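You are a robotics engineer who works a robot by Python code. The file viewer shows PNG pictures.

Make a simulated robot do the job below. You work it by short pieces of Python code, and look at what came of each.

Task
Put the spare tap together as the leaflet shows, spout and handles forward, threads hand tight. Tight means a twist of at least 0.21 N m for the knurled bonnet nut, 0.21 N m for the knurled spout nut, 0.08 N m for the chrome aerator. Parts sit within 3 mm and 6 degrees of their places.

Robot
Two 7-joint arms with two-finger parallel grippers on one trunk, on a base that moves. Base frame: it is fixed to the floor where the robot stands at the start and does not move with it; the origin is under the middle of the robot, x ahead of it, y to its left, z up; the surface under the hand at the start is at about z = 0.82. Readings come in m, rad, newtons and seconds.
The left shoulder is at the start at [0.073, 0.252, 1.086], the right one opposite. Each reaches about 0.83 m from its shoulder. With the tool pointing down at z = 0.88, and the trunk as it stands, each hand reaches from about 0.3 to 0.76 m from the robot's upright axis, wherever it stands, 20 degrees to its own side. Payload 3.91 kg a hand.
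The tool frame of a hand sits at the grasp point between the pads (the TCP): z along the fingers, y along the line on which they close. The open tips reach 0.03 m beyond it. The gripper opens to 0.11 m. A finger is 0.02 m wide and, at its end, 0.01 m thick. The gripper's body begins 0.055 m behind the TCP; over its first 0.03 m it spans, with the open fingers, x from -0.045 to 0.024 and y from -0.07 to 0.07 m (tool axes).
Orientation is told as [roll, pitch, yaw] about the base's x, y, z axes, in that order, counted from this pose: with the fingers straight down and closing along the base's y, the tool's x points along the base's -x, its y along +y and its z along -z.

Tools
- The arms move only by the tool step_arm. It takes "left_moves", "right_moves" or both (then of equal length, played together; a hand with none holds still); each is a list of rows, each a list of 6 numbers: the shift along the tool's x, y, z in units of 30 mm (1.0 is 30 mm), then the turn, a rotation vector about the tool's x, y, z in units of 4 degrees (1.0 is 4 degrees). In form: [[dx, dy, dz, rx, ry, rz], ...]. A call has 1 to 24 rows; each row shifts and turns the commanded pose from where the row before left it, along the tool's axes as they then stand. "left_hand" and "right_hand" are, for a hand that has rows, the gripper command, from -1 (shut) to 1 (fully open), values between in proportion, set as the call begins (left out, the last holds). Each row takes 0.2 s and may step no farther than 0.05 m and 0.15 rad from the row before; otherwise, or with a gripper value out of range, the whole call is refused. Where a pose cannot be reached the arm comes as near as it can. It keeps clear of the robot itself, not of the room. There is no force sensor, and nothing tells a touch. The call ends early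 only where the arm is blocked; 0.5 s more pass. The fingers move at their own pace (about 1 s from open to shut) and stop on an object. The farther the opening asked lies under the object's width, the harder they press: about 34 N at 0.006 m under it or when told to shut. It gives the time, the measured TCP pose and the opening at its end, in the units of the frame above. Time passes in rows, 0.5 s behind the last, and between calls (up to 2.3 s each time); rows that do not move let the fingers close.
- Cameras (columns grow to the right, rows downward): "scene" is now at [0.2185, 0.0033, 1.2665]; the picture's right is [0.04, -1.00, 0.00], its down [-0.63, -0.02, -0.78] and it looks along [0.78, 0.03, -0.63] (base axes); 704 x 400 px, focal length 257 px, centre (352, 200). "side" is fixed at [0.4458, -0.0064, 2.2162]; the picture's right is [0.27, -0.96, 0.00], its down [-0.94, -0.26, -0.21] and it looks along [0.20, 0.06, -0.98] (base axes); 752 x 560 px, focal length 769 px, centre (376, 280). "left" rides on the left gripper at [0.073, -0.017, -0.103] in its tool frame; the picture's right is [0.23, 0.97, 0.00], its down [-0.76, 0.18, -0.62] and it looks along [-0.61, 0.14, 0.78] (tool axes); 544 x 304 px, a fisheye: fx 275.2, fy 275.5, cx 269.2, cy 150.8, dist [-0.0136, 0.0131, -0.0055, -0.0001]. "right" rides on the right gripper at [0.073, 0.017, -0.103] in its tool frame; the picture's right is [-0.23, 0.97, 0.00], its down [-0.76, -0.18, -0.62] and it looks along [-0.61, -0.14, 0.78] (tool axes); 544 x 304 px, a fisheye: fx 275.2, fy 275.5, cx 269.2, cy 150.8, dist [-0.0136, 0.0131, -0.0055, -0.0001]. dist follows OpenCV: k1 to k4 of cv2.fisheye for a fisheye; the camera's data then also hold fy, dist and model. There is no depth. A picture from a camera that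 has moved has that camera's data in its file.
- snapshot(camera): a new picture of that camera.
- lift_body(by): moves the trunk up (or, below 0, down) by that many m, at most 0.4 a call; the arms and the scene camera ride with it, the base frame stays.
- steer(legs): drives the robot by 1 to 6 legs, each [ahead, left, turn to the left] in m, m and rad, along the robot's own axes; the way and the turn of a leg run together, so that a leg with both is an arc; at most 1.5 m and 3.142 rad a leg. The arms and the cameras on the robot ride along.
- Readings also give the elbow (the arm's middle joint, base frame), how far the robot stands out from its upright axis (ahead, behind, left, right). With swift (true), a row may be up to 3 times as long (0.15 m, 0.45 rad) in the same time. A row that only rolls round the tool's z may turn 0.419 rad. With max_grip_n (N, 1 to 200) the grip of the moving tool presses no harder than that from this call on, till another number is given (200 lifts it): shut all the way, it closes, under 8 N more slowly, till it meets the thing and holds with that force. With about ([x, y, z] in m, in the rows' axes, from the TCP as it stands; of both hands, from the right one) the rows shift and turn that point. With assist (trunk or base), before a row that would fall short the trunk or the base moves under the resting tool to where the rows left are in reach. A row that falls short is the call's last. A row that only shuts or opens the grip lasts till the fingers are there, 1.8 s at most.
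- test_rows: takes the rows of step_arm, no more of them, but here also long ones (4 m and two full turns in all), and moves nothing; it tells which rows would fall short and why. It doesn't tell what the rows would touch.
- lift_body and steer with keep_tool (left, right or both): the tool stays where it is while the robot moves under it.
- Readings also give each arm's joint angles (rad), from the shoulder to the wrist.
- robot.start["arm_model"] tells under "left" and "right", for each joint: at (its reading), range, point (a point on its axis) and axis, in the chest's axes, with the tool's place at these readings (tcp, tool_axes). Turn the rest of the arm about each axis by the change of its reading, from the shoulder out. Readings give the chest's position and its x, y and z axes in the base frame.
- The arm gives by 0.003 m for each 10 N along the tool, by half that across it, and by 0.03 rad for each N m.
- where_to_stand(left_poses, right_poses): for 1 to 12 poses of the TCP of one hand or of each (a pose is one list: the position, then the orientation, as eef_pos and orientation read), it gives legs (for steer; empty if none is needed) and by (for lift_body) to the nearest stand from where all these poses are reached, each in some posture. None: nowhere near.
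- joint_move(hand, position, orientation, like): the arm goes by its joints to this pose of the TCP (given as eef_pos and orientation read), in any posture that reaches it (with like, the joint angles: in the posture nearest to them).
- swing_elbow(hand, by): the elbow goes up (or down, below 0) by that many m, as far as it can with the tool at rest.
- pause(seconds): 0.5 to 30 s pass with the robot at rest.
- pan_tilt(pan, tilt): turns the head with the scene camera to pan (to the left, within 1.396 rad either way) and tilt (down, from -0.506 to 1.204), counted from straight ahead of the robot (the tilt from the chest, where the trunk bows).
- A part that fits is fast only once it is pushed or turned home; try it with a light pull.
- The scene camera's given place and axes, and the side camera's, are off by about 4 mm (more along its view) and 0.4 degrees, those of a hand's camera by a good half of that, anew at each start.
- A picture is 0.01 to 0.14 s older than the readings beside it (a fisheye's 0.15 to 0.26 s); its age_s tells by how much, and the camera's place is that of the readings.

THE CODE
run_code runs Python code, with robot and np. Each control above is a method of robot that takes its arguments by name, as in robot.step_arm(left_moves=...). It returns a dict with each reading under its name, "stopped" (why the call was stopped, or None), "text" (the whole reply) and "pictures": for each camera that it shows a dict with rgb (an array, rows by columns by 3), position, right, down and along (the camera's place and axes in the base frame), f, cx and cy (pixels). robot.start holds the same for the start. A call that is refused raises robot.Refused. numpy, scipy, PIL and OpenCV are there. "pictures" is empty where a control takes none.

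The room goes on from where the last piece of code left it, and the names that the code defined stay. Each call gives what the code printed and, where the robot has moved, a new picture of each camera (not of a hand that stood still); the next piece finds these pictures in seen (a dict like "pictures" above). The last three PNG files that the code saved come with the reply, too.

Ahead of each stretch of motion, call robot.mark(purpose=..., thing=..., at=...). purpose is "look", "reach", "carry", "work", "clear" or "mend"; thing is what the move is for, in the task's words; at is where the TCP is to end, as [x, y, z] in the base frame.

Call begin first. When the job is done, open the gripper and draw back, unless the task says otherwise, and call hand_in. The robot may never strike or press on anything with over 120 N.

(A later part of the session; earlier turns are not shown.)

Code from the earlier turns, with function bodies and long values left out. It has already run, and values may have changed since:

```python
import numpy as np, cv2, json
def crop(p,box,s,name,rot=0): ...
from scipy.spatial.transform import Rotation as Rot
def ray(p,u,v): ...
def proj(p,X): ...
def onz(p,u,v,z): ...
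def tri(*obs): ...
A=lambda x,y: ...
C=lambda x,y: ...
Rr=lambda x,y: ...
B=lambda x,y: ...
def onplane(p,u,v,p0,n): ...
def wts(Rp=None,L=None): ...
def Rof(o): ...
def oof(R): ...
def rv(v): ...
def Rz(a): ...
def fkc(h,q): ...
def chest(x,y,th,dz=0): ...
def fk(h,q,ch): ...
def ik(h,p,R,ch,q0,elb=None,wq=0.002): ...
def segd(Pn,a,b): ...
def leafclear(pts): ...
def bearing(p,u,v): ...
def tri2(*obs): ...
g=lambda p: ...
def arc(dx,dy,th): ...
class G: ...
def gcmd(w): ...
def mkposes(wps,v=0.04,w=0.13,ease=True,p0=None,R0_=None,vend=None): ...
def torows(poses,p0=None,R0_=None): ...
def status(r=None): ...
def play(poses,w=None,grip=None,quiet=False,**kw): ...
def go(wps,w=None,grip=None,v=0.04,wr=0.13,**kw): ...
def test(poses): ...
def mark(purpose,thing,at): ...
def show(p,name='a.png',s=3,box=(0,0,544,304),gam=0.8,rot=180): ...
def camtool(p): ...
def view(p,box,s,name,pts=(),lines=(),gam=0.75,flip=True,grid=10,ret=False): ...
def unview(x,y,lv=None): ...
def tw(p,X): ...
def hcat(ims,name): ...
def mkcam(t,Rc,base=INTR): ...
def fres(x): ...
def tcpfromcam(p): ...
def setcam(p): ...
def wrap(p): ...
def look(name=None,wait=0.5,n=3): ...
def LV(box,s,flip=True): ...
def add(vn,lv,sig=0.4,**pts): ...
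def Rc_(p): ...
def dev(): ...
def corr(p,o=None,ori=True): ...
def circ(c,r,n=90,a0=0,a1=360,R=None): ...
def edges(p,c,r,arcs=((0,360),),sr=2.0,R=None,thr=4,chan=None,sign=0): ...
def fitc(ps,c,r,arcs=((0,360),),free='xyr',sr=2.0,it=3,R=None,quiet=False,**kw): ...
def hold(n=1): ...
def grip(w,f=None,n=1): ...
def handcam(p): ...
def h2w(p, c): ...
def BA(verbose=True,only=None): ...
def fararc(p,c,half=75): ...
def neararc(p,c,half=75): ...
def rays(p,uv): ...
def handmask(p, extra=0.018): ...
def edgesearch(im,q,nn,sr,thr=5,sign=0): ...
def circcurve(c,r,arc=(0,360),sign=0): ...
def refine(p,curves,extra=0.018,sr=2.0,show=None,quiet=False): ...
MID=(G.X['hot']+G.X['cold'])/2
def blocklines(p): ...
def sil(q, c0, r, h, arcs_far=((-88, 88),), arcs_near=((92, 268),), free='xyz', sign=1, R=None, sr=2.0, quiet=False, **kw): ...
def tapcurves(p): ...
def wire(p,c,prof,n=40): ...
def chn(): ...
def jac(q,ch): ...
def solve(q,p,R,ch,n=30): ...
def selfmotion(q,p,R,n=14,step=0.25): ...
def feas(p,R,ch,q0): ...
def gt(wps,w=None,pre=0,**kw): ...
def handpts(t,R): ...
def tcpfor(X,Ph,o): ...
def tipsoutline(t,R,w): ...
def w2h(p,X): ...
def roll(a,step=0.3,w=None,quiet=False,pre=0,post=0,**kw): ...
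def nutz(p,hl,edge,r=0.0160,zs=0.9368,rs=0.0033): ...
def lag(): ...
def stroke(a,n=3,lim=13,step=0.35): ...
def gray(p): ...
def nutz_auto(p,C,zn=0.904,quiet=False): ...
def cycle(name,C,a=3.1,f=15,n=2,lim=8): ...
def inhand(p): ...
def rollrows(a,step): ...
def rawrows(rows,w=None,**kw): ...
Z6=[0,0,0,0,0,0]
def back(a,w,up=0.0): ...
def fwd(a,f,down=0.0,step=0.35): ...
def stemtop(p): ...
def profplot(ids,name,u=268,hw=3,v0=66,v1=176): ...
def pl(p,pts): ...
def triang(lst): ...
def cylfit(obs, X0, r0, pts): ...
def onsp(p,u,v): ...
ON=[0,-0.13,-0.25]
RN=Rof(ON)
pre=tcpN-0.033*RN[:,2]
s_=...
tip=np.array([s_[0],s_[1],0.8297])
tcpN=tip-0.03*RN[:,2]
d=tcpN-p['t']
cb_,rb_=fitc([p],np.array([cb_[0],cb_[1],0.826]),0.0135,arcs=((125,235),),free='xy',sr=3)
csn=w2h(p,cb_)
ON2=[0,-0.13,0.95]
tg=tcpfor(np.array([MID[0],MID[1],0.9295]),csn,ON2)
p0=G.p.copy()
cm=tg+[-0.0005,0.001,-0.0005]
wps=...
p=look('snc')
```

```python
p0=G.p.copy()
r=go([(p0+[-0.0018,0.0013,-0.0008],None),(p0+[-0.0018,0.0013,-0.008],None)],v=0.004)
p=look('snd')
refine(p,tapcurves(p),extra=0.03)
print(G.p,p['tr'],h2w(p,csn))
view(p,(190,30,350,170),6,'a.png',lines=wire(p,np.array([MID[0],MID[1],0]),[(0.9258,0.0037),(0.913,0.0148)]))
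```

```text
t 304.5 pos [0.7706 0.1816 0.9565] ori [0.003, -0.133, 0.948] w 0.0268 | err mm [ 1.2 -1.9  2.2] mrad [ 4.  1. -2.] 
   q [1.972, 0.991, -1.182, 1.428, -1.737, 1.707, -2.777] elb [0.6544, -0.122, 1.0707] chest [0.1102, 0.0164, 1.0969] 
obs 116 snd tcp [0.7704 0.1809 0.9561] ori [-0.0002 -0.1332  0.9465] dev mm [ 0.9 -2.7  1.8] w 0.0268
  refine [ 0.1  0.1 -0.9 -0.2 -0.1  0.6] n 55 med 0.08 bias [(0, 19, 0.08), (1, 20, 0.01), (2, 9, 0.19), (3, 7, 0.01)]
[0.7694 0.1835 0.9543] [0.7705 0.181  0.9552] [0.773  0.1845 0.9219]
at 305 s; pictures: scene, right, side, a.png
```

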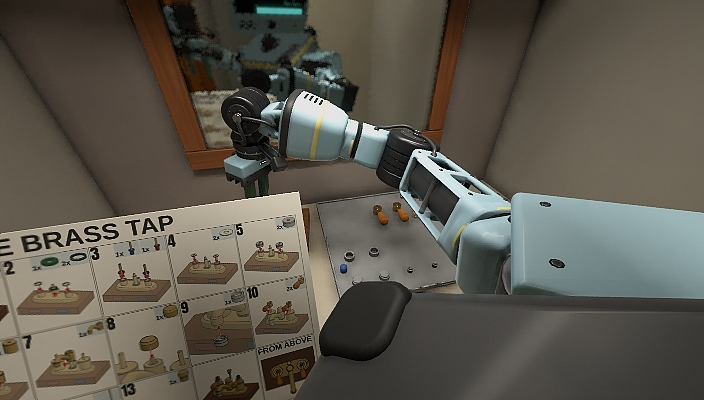

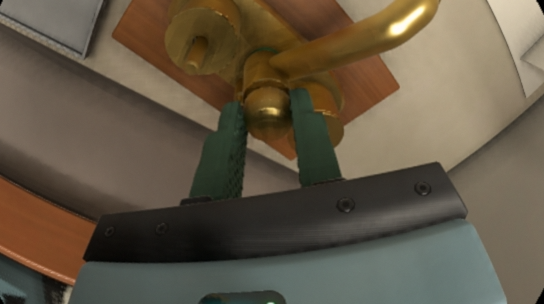

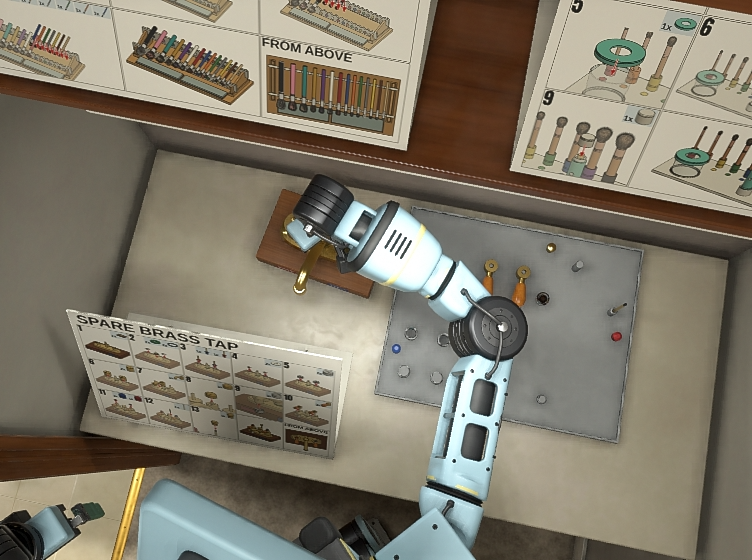

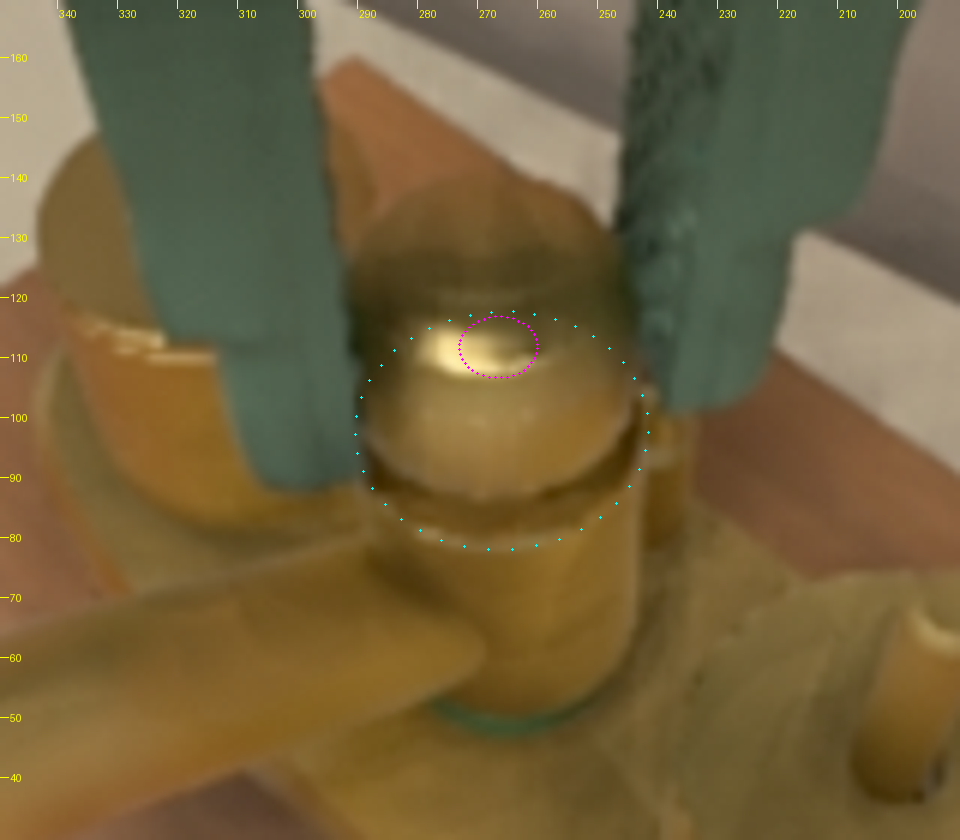

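```python
p0=G.p.copy()
r=go([(p0+[0.0008,0,-0.006],None)],v=0.004)
p=look('sne')
refine(p,tapcurves(p),extra=0.03)
print(G.p,p['tr'],h2w(p,csn))
view(p,(190,30,350,170),6,'a.png',lines=wire(p,np.array([MID[0],MID[1],0]),[(0.9258,0.0037),(0.913,0.0148)]))
```

```text
t 306.0 pos [0.7704 0.1815 0.9559] ori [0.0, -0.137, 0.944] w 0.0268 | err mm [ 0.2 -2.   7.6] mrad [ 6. -4. -6.] 
   q [1.967, 0.991, -1.182, 1.426, -1.74, 1.7, -2.779] elb [0.6511, -0.1234, 1.0691] chest [0.1089, 0.017, 1.0976] 
obs 117 sne tcp [0.7703 0.1814 0.9537] ori [-0.0011 -0.1371  0.9462] dev mm [ 0.1 -2.2  5.3] w 0.0268
  refine [ 0.4 -0.6 -0.5 -0.8 -0.5  0.2] n 53 med 0.07 bias [(0, 19, 0.07), (1, 20, -0.01), (2, 9, 0.05), (3, 5, 0.23)]
[0.7702 0.1835 0.9483] [0.7707 0.1808 0.9532] [0.7734 0.1843 0.9199]
at 307 s; pictures: scene, side, a.png
```

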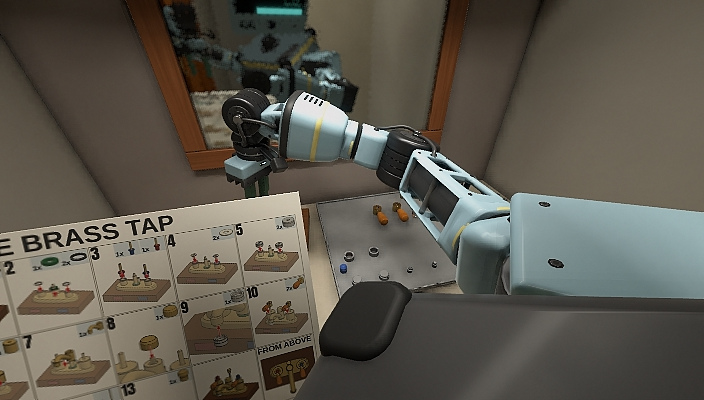

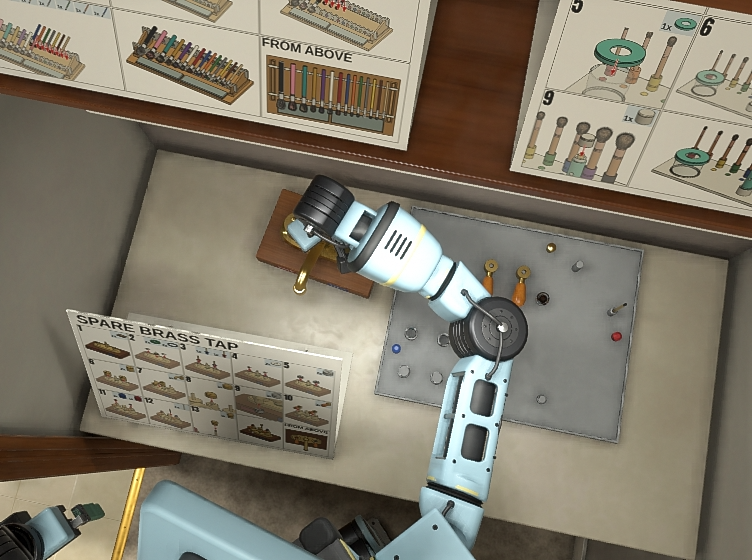

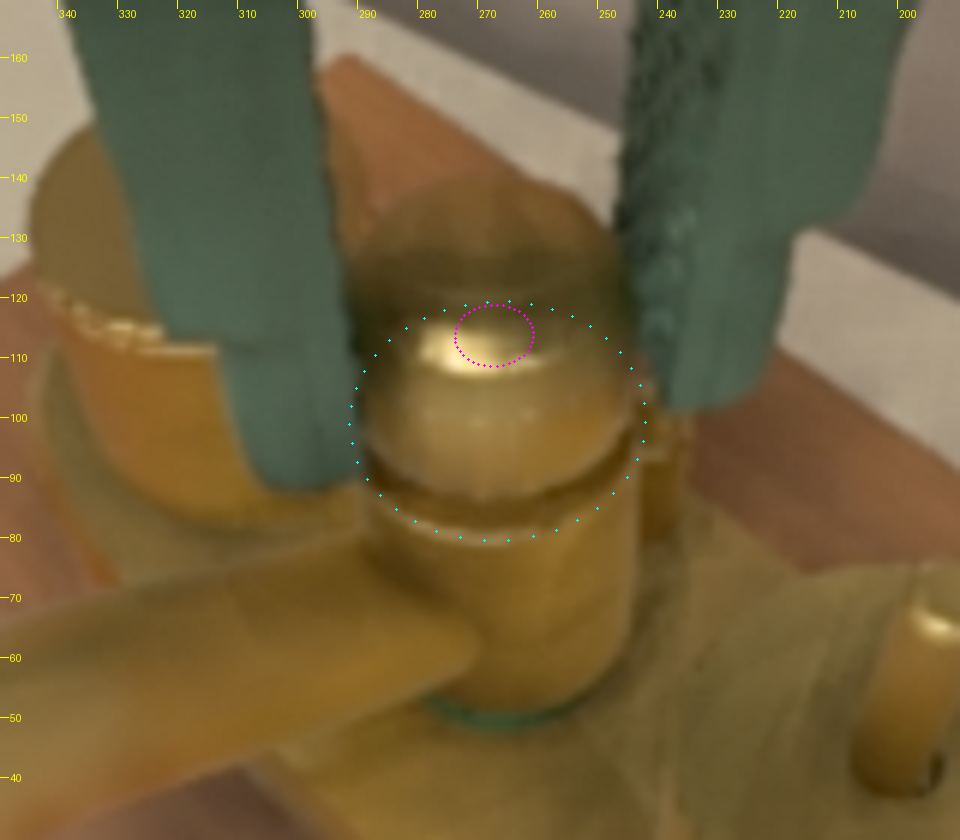

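```python
def spin(C,a,step=0.14,dz=0.0,p0=None,R0_=None):
    p0=G.p.copy() if p0 is None else p0; R1=G.R.copy() if R0_ is None else R0_
    n=int(np.ceil(abs(a)/step-1e-9)); out=[]
    for k in range(1,n+1):
        Q=Rot.from_rotvec([0,0,a*k/n]).as_matrix()
        out.append((C+Q@(p0-C)+[0,0,dz*k/n],Q@R1))
    return out
RU=Rof([0,0,0]).T
Cn=G.p+G.R@(RU@csn); print(Cn)
mark('work','spout nut',list(G.p))
ps=spin(Cn,-2.0,0.143,dz=0.001)
test(ps)
play(ps); print(lag())
p=look('snf')
refine(p,tapcurves(p),extra=0.03)
print(G.p,p['tr'],h2w(p,csn))
view(p,(190,30,350,170),6,'a.png',lines=wire(p,np.array([MID[0],MID[1],0]),[(0.913,0.0148)]))
```

```text
[0.7727 0.1869 0.915 ]
every row is in reach
t 309.8 pos [0.7714 0.1895 0.9535] ori [0.003, -0.134, -1.05] w 0.0268 | err mm [ 0.8 -1.   4.2] mrad [-2. -5.  0.] 
   q [2.07, 0.85, -1.314, 1.25, -1.77, 1.871, -0.815] elb [0.648, -0.069, 1.0811] chest [0.1091, 0.0171, 1.0951] 
[-1.99   -4.5699  0.3949]
obs 118 snf tcp [0.7708 0.1897 0.9528] ori [ 0.0015 -0.1359 -1.0519] dev mm [ 0.2 -0.8  3.5] w 0.0268
  refine [ 1.   0.1 -0.2 -0.6 -0.6  1.1] n 63 med 0.16 bias [(1, 19, 0.01), (2, 11, -0.33), (3, 19, 0.16), (4, 14, 0.54)]
[0.7706 0.1905 0.9493] [0.7718 0.1898 0.9526] [0.774  0.186  0.9193]
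at 310 s; pictures: scene, right, side, a.png
```

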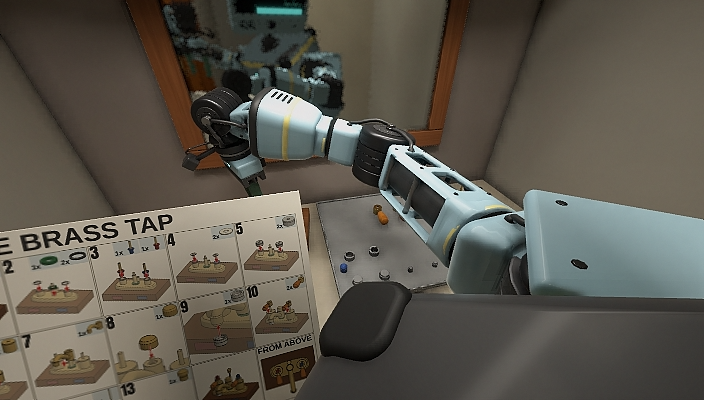

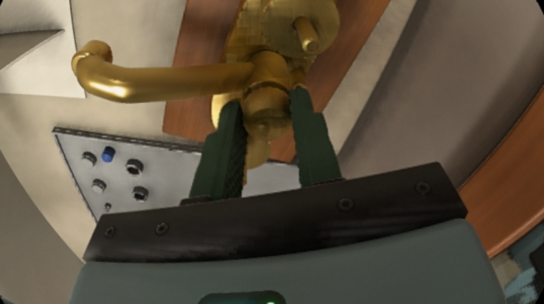

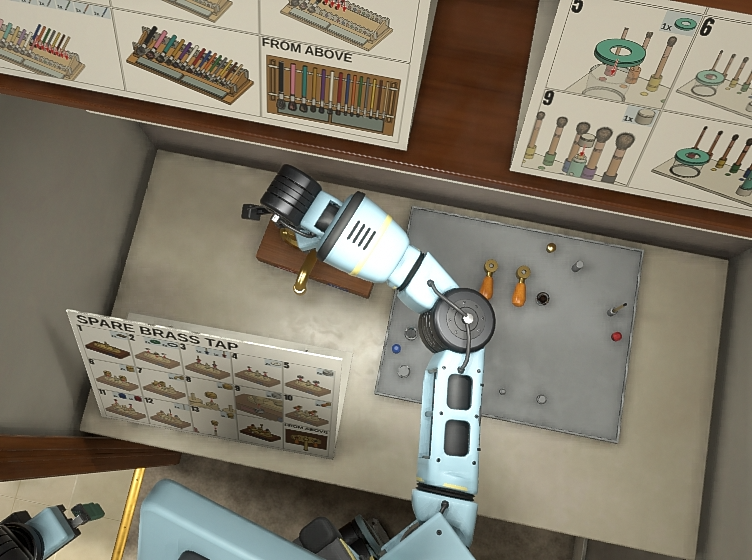

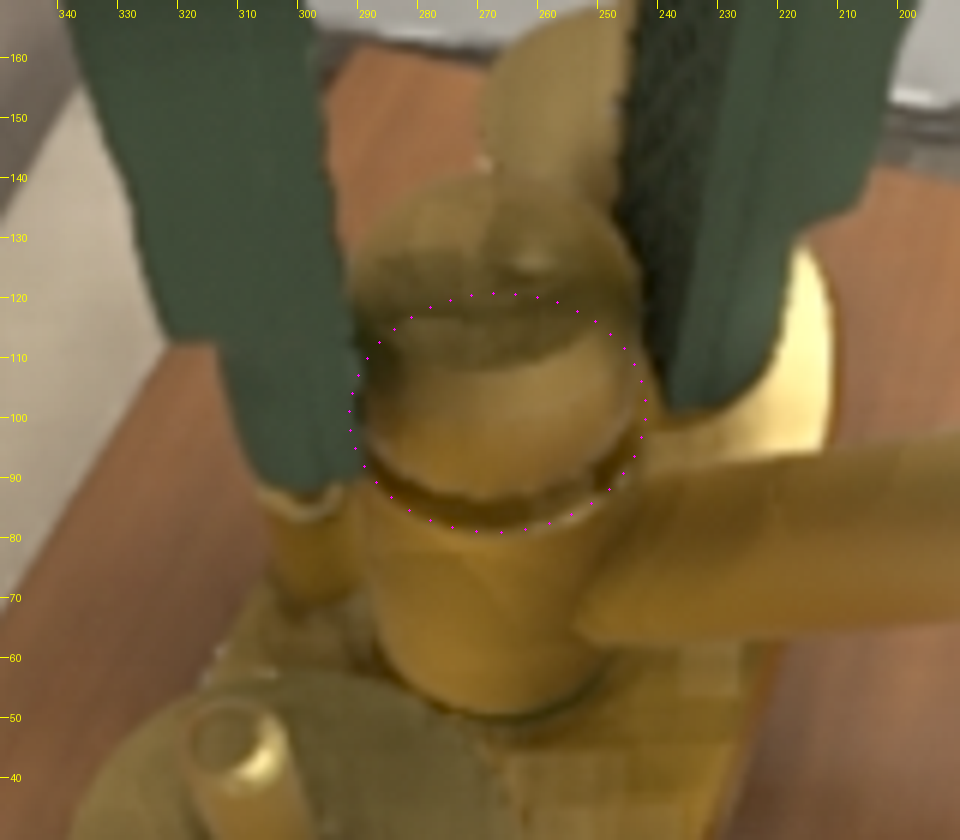

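```python
pc=np.array([0.7731,0.1861,0.9505])
ps=[(G.p.copy(),G.R.copy())]+mkposes([(pc,[0,0,-0.9])],0.02,0.11)
rows=torows(ps); print(len(rows))
rows=[Z6]+[list(map(float,r_)) for r_ in rows[1:]]+rollrows(-1.85,0.38)
rawrows(rows,w=0.036); status()
p=look('sng')
refine(p,tapcurves(p),extra=0.03)
print(G.p,oof(G.R),p['tr'])
view(p,(190,30,350,170),6,'a.png',lines=wire(p,np.array([MID[0],MID[1],0]),[(0.913,0.0148),(0.9193,0.0135)]))
```

```text
5
t 313.0 pos [0.7736 0.1834 0.9528] ori [0.003, 0.001, 0.953] w 0.0356 | err mm [ 0.5 -2.7  2.3] mrad [1. 3. 3.] 
   q [2.056, 0.913, -1.306, 1.265, -1.667, 1.777, -2.84] elb [0.6502, -0.0914, 1.082] chest [0.1089, 0.0181, 1.0972] 
obs 119 sng tcp [0.7735 0.1848 0.9511] ori [ 0.003  -0.0001  0.9489] dev mm [ 0.4 -1.3  0.6] w 0.0356
  refine [ 0.6 -0.2 -1.1 -0.5 -0.2 -0.6] n 70 med 0.1 bias [(0, 17, 0.05), (1, 24, 0.11), (2, 12, -0.03), (3, 16, 0.22), (4, 1, -0.56)]
[0.7731 0.1861 0.9505] [0.   0.   0.95] [0.7741 0.1846 0.95  ]
at 313 s; pictures: scene, right, side, a.png
```

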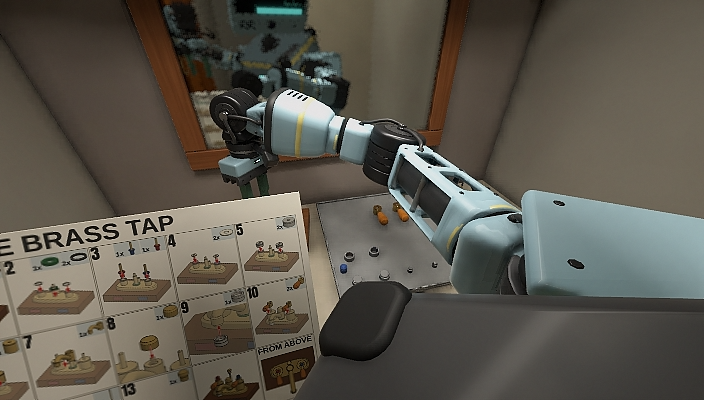

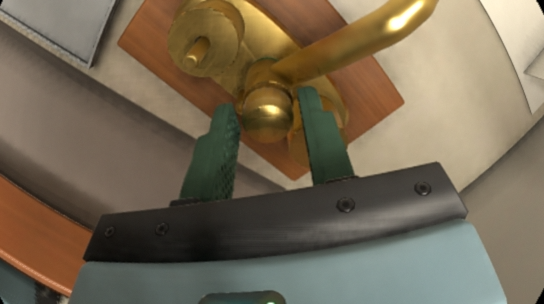

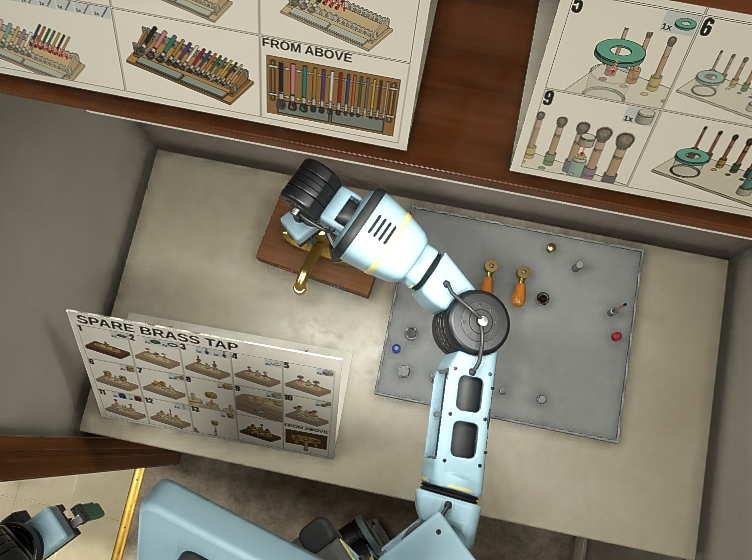

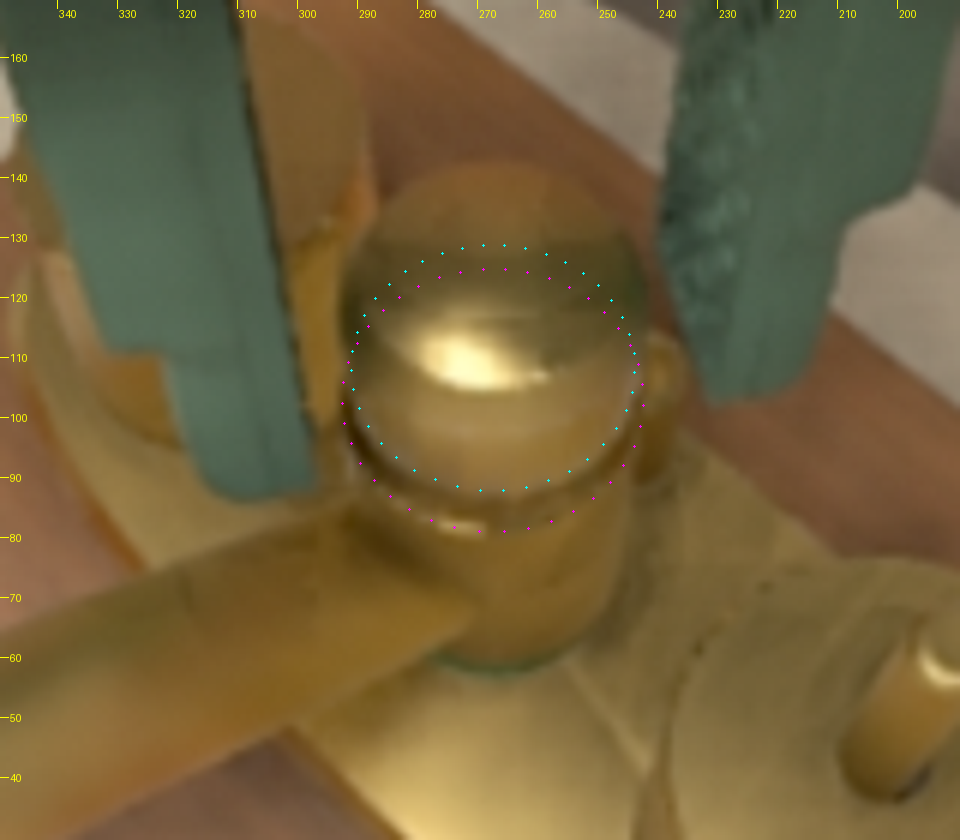

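```python
def sngap(p):
    c1,_=fitc([p],np.array([MID[0],MID[1],G.snz]),0.0135,arcs=((150,260),),free='z',sr=3,quiet=True)
    return c1
G.snz=0.918
for k in range(2):
    fwd(5.7,27,down=0.002,step=0.38); l=lag(); print('lag',l,G.r['right_width'])
    if l[2]>9: break
    back(5.7,0.036,up=0.0012)
    p=look('snh%d'%k); refine(p,tapcurves(p),extra=0.03); print(G.p,p['tr'])
ims=[view(G.obs[i],(235,50,300,150),7,'x.png',ret=True,grid=5) for i in (119,-2,-1)]
hcat(ims,'a.png')
profplot([119,-2,-1],'b.png',v0=50,v1=150)
```

```text
lag [-0.0814 -1.9983 -6.1853] 0.0269
obs 120 snh0 tcp [0.7734 0.1849 0.9494] ori [ 0.0032 -0.0012  0.9522] dev mm [ 0.3 -1.2 -0.3] w 0.0357
  refine [ 0.4 -0.3 -0.4 -0.4 -0.3 -0.4] n 68 med 0.11 bias [(0, 17, -0.03), (1, 24, 0.1), (2, 11, -0.04), (3, 15, 0.15), (4, 1, -0.49)]
[0.7731 0.1861 0.9497] [0.7738 0.1846 0.9491]
lag [-1.0375 -0.9611 -1.1848] 0.0267
obs 121 snh1 tcp [0.7738 0.185  0.9491] ori [ 0.0016 -0.0009  0.9566] dev mm [ 0.7 -1.1  0.2] w 0.0359
  refine [ 0.5 -0.3 -0.3 -0.3 -0.2 -0.8] n 68 med 0.09 bias [(0, 17, -0.03), (1, 24, 0.09), (2, 11, -0.09), (3, 15, 0.17), (4, 1, -0.53)]
[0.7731 0.1861 0.9489] [0.7743 0.1848 0.9488]
at 331 s; pictures: scene, side, a.png, b.png
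```

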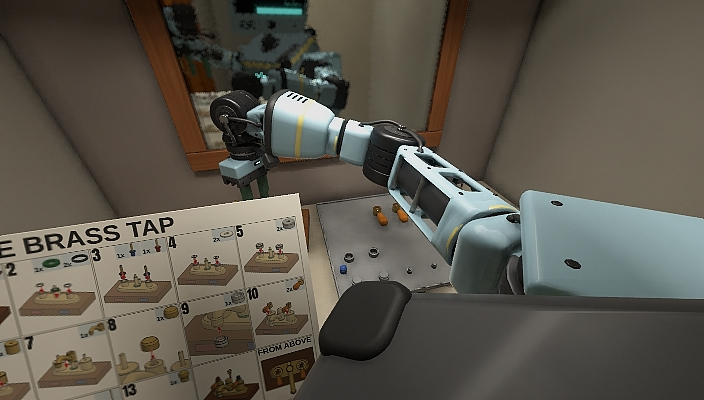

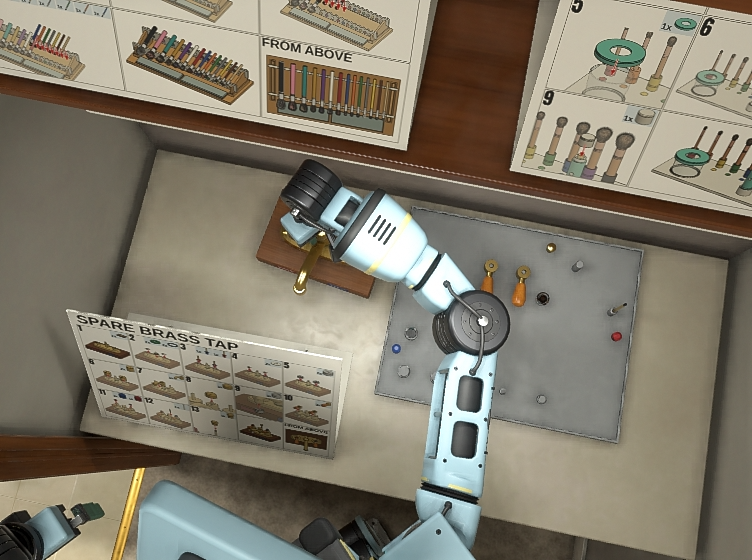

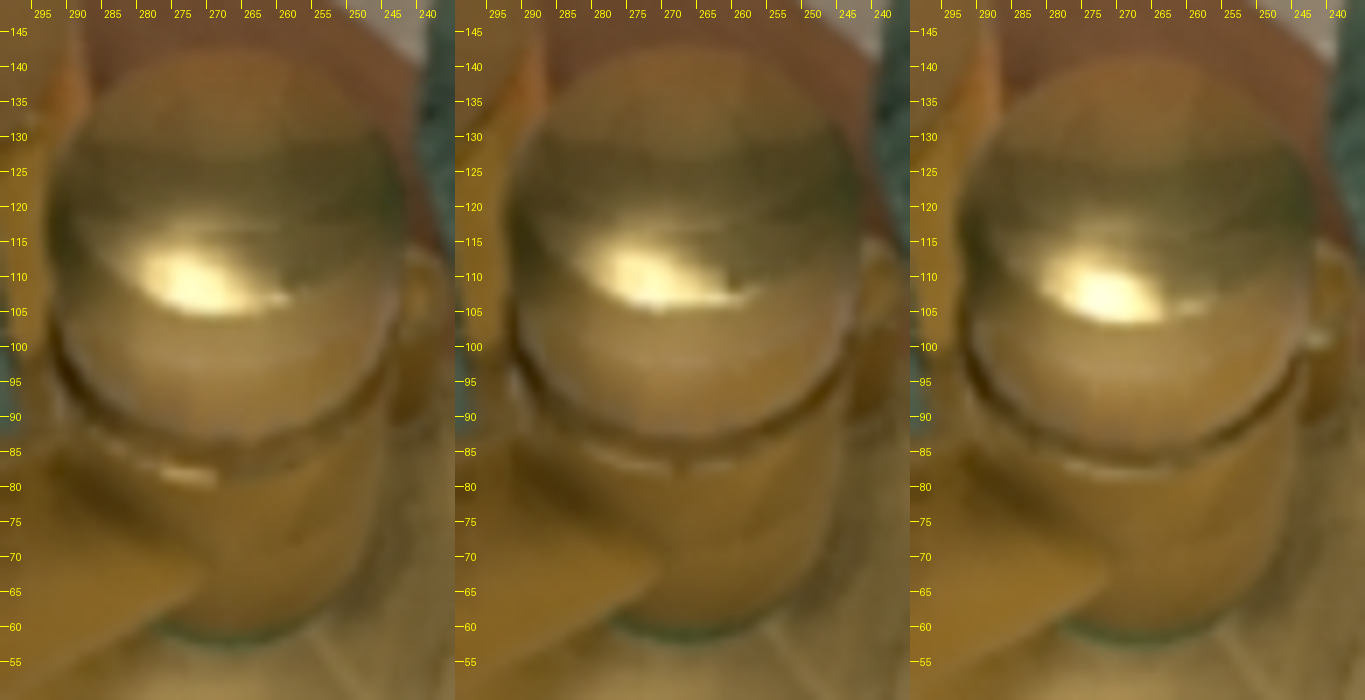

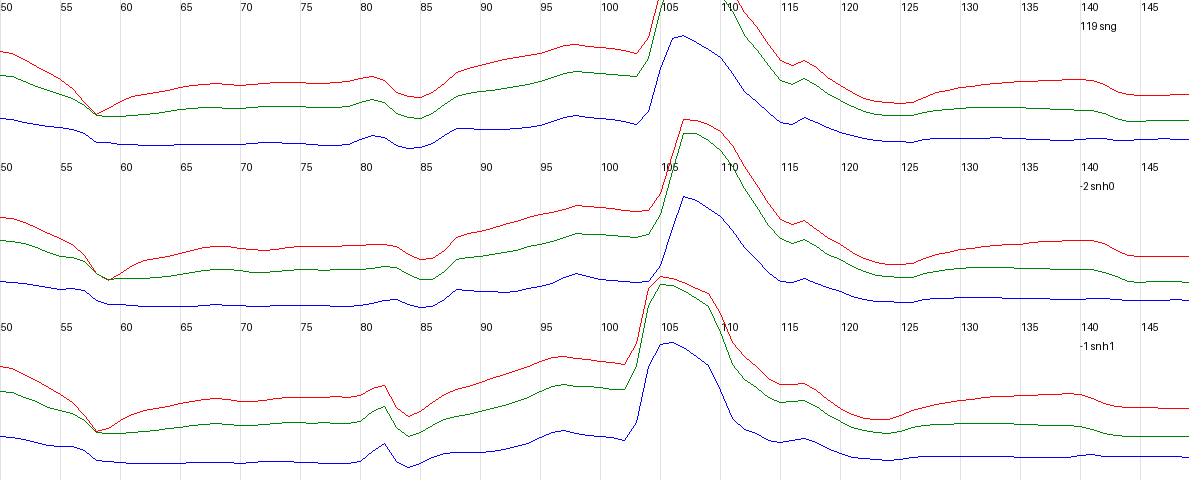

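```python
fwd(5.7,22,down=0.002,step=0.38); l=lag(); print('lag',l,G.r['right_width'])
if l[2]<7:
    back(5.7,0.036,up=0.0014)
    p=look('sni'); refine(p,tapcurves(p),extra=0.03); print(G.p,p['tr'])
    ims=[view(G.obs[i],(235,50,300,150),7,'x.png',ret=True,grid=5) for i in (119,-2,-1)]
    hcat(ims,'a.png')
    profplot([119,-2,-1],'b.png',v0=50,v1=150)
```

```text
lag [-0.9994  0.0347  5.8147] 0.027
obs 122 sni tcp [0.773  0.1854 0.9484] ori [0.0031 0.002  0.9539] dev mm [-0.1 -0.7  0.1] w 0.0361
  refine [ 1.3 -0.6 -0.5 -0.7 -1.  -0.9] n 66 med 0.09 bias [(0, 16, 0.02), (1, 24, 0.06), (2, 11, -0.09), (3, 15, 0.27)]
[0.7731 0.1861 0.9483] [0.7743 0.1848 0.9479]
at 339 s; pictures: scene, side, a.png, b.png
```

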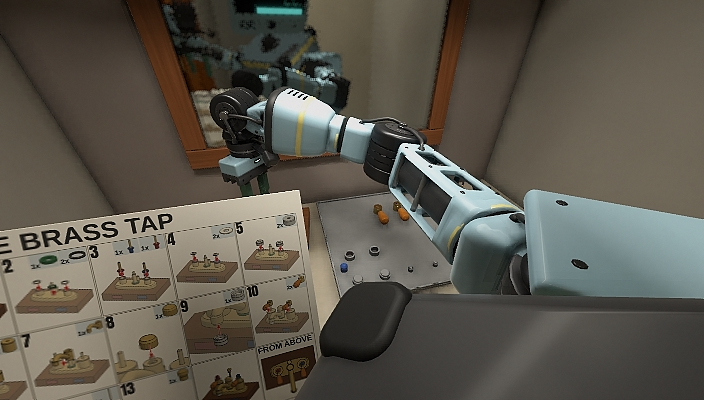

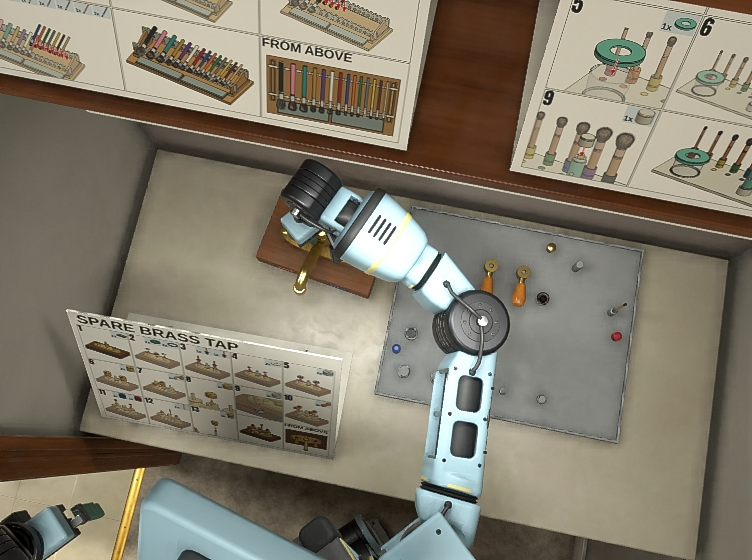

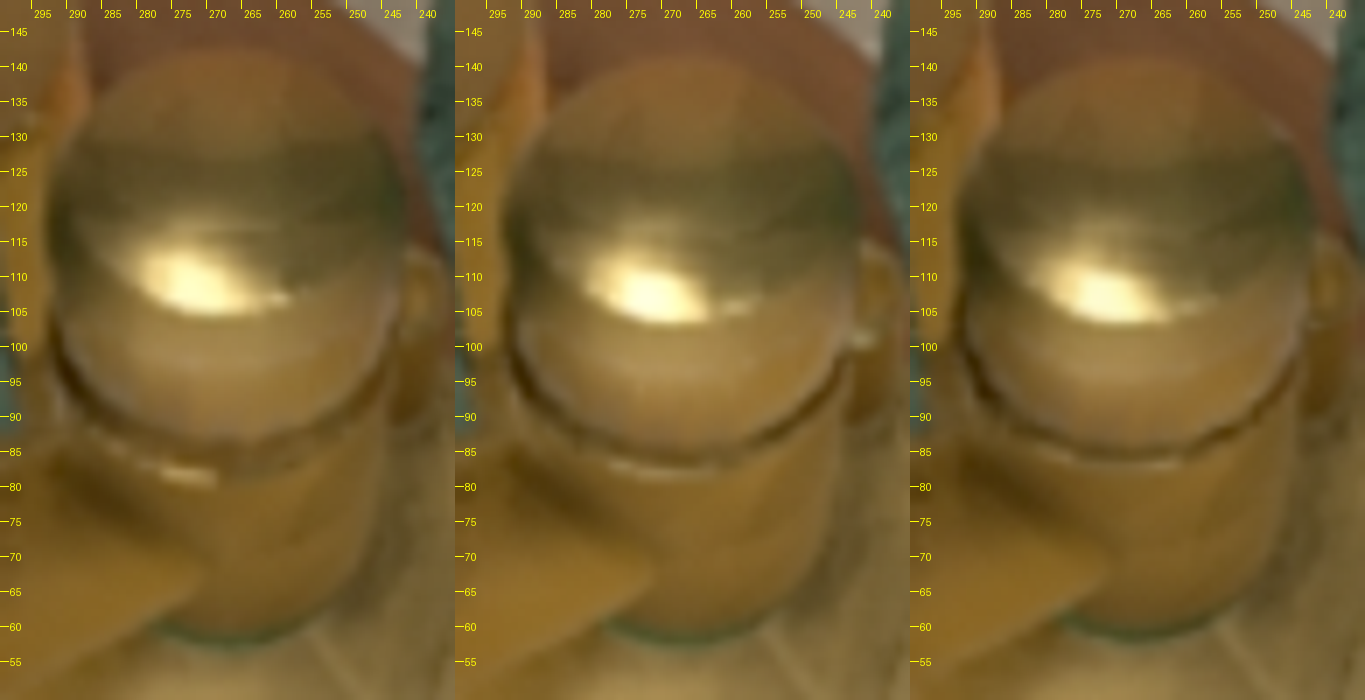

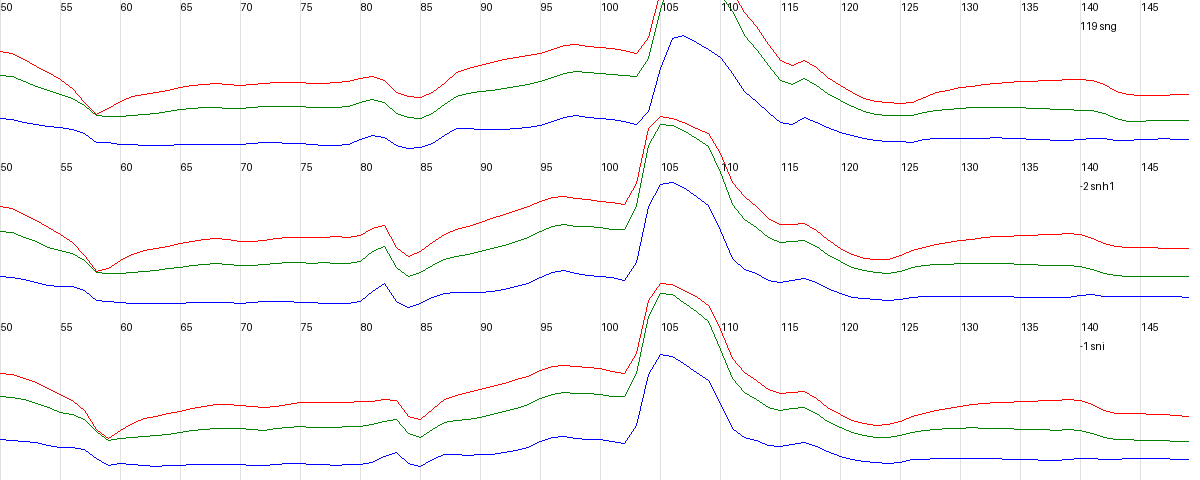

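```python
fwd(1.0,22,down=0.002,step=0.3); l=lag(); print('lag',l,G.r['right_width'])
done=1.0
while l[2]<8 and done<5.6:
    a=min(1.175,5.7-done); roll(a,0.3,quiet=True); done+=a; l=lag(); print(round(done,2),'lag',l,G.r['right_width'])
p=look('snj'); print(lag())
view(p,(190,30,350,170),6,'a.png')
```

```text
lag [ 1.953 -1.089 10.001] 0.027
obs 123 snj tcp [0.7742 0.1852 0.9487] ori [ 0.0015 -0.0002 -0.0441] dev mm [ 1.1 -0.9  2.4] w 0.027
[ 0.9524 -1.0454  7.0005]
at 342 s; pictures: scene, right, side, a.png
```

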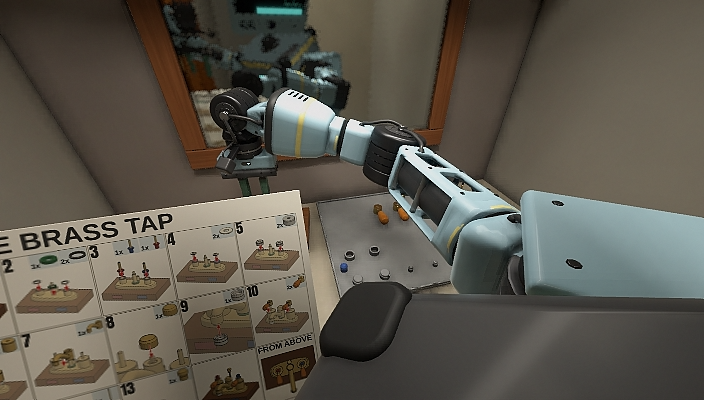

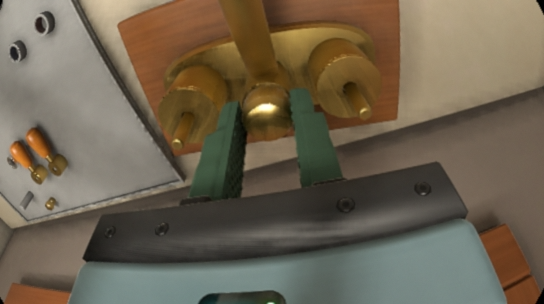

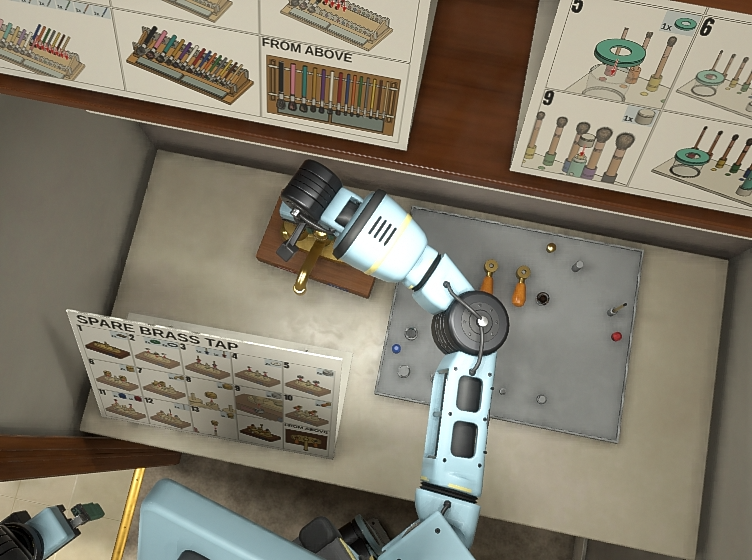

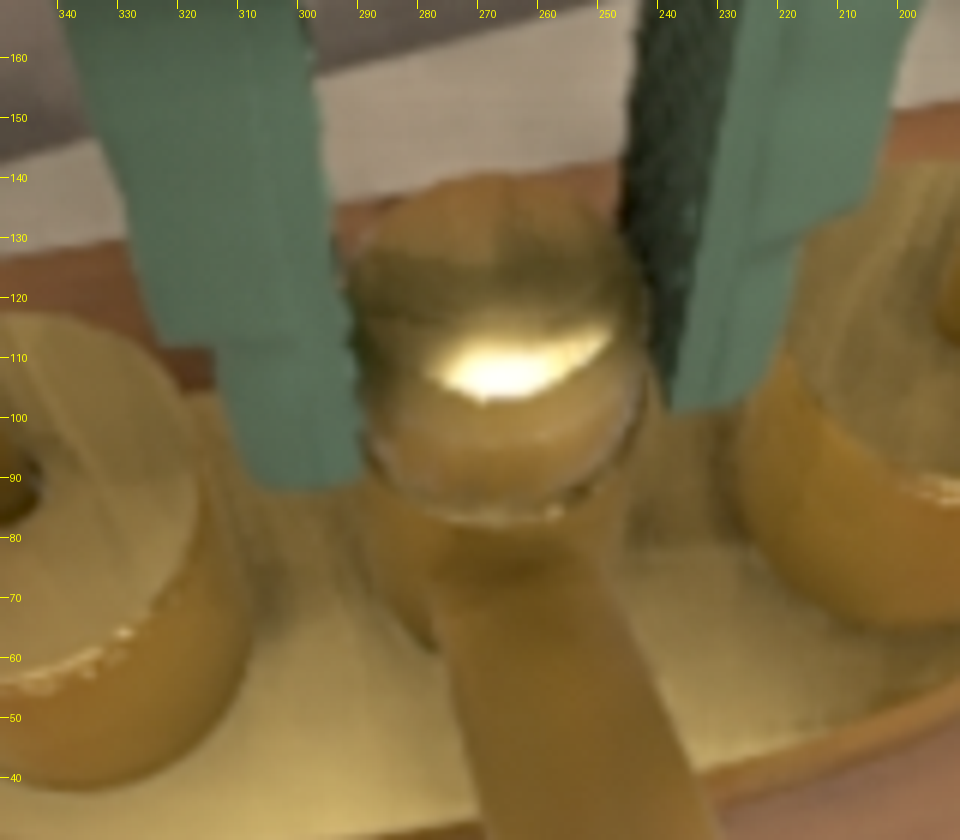

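```python
roll(0.35,0.18,quiet=True); print(lag(),G.r['right_width'])
p=look('snk'); print(lag())
ims=[view(G.obs[i],(235,50,300,150),7,'x.png',ret=True,grid=5) for i in (-2,-1)]
hcat(ims,'a.png')
profplot([-2,-1],'b.png',v0=50,v1=150)
```

```text
[2.6188 1.0685 3.998 ] 0.027
obs 124 snk tcp [0.774  0.1845 0.9492] ori [ 0.0023  0.0003 -0.3925] dev mm [ 0.9 -1.6  2.9] w 0.027
[2.6188 1.0685 3.998 ]
at 343 s; pictures: scene, right, side, a.png, b.png
```

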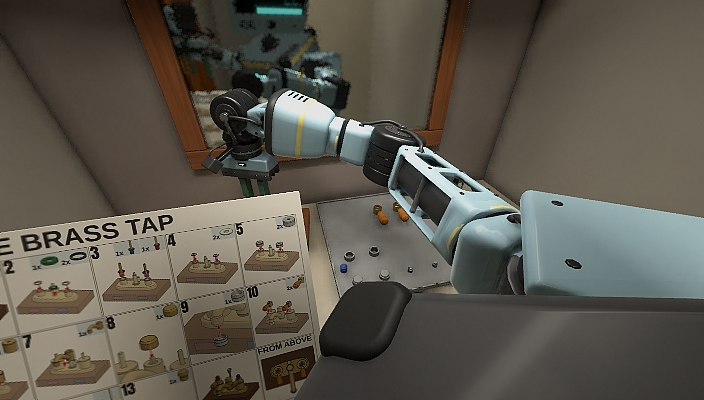

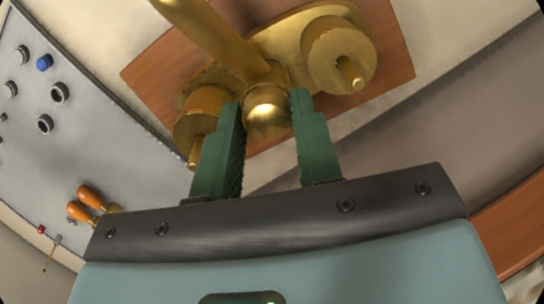

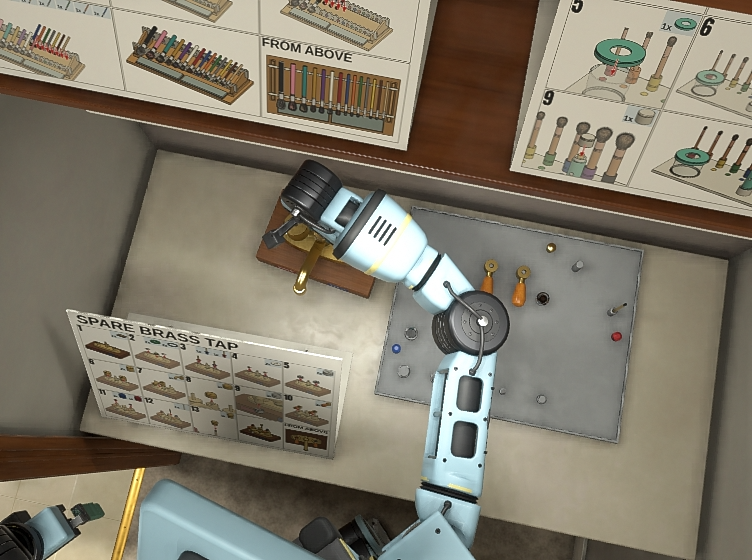

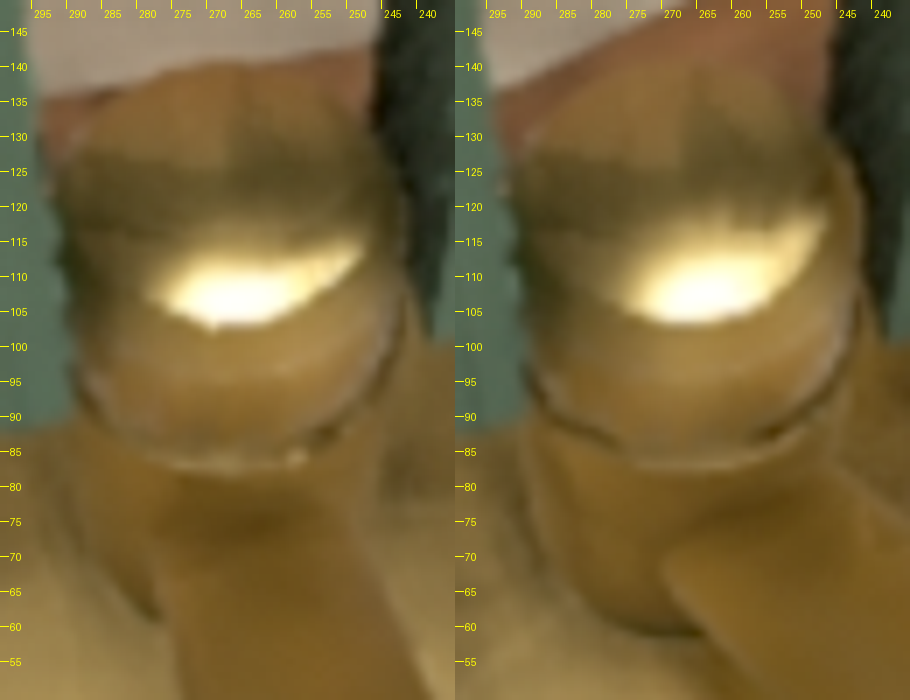

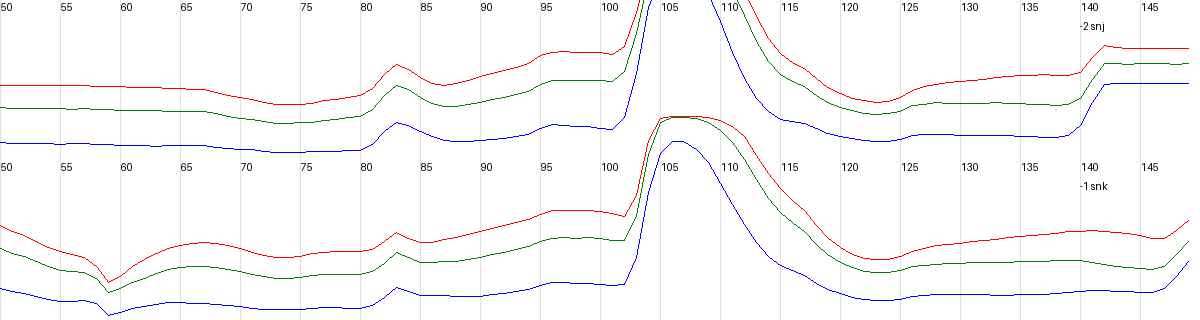

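```python
done=1.35
while done<5.65:
    a=min(1.09,5.7-done); roll(a,0.3,quiet=True); done+=a; l=lag(); w_=G.r['right_width']
    print(round(done,2),'lag',np.round(l,1),w_,G.r['right_eef_pos'])
    if l[2]>11: break
p=look('snl'); print(lag())
view(p,(190,30,350,170),6,'a.png')
```

```text
2.44 lag [-0.9 -1.1  8. ] 0.027 [0.7732, 0.1842, 0.95]
3.53 lag [-3.1 -0.8 11. ] 0.027 [0.7731, 0.1843, 0.9497]
obs 125 snl tcp [0.7727 0.1844 0.9483] ori [ 0.0019  0.0008 -2.5699] dev mm [-0.4 -1.7  2. ] w 0.027
[-3.0676 -0.7681 11.0015]
at 346 s; pictures: scene, right, side, a.png
```

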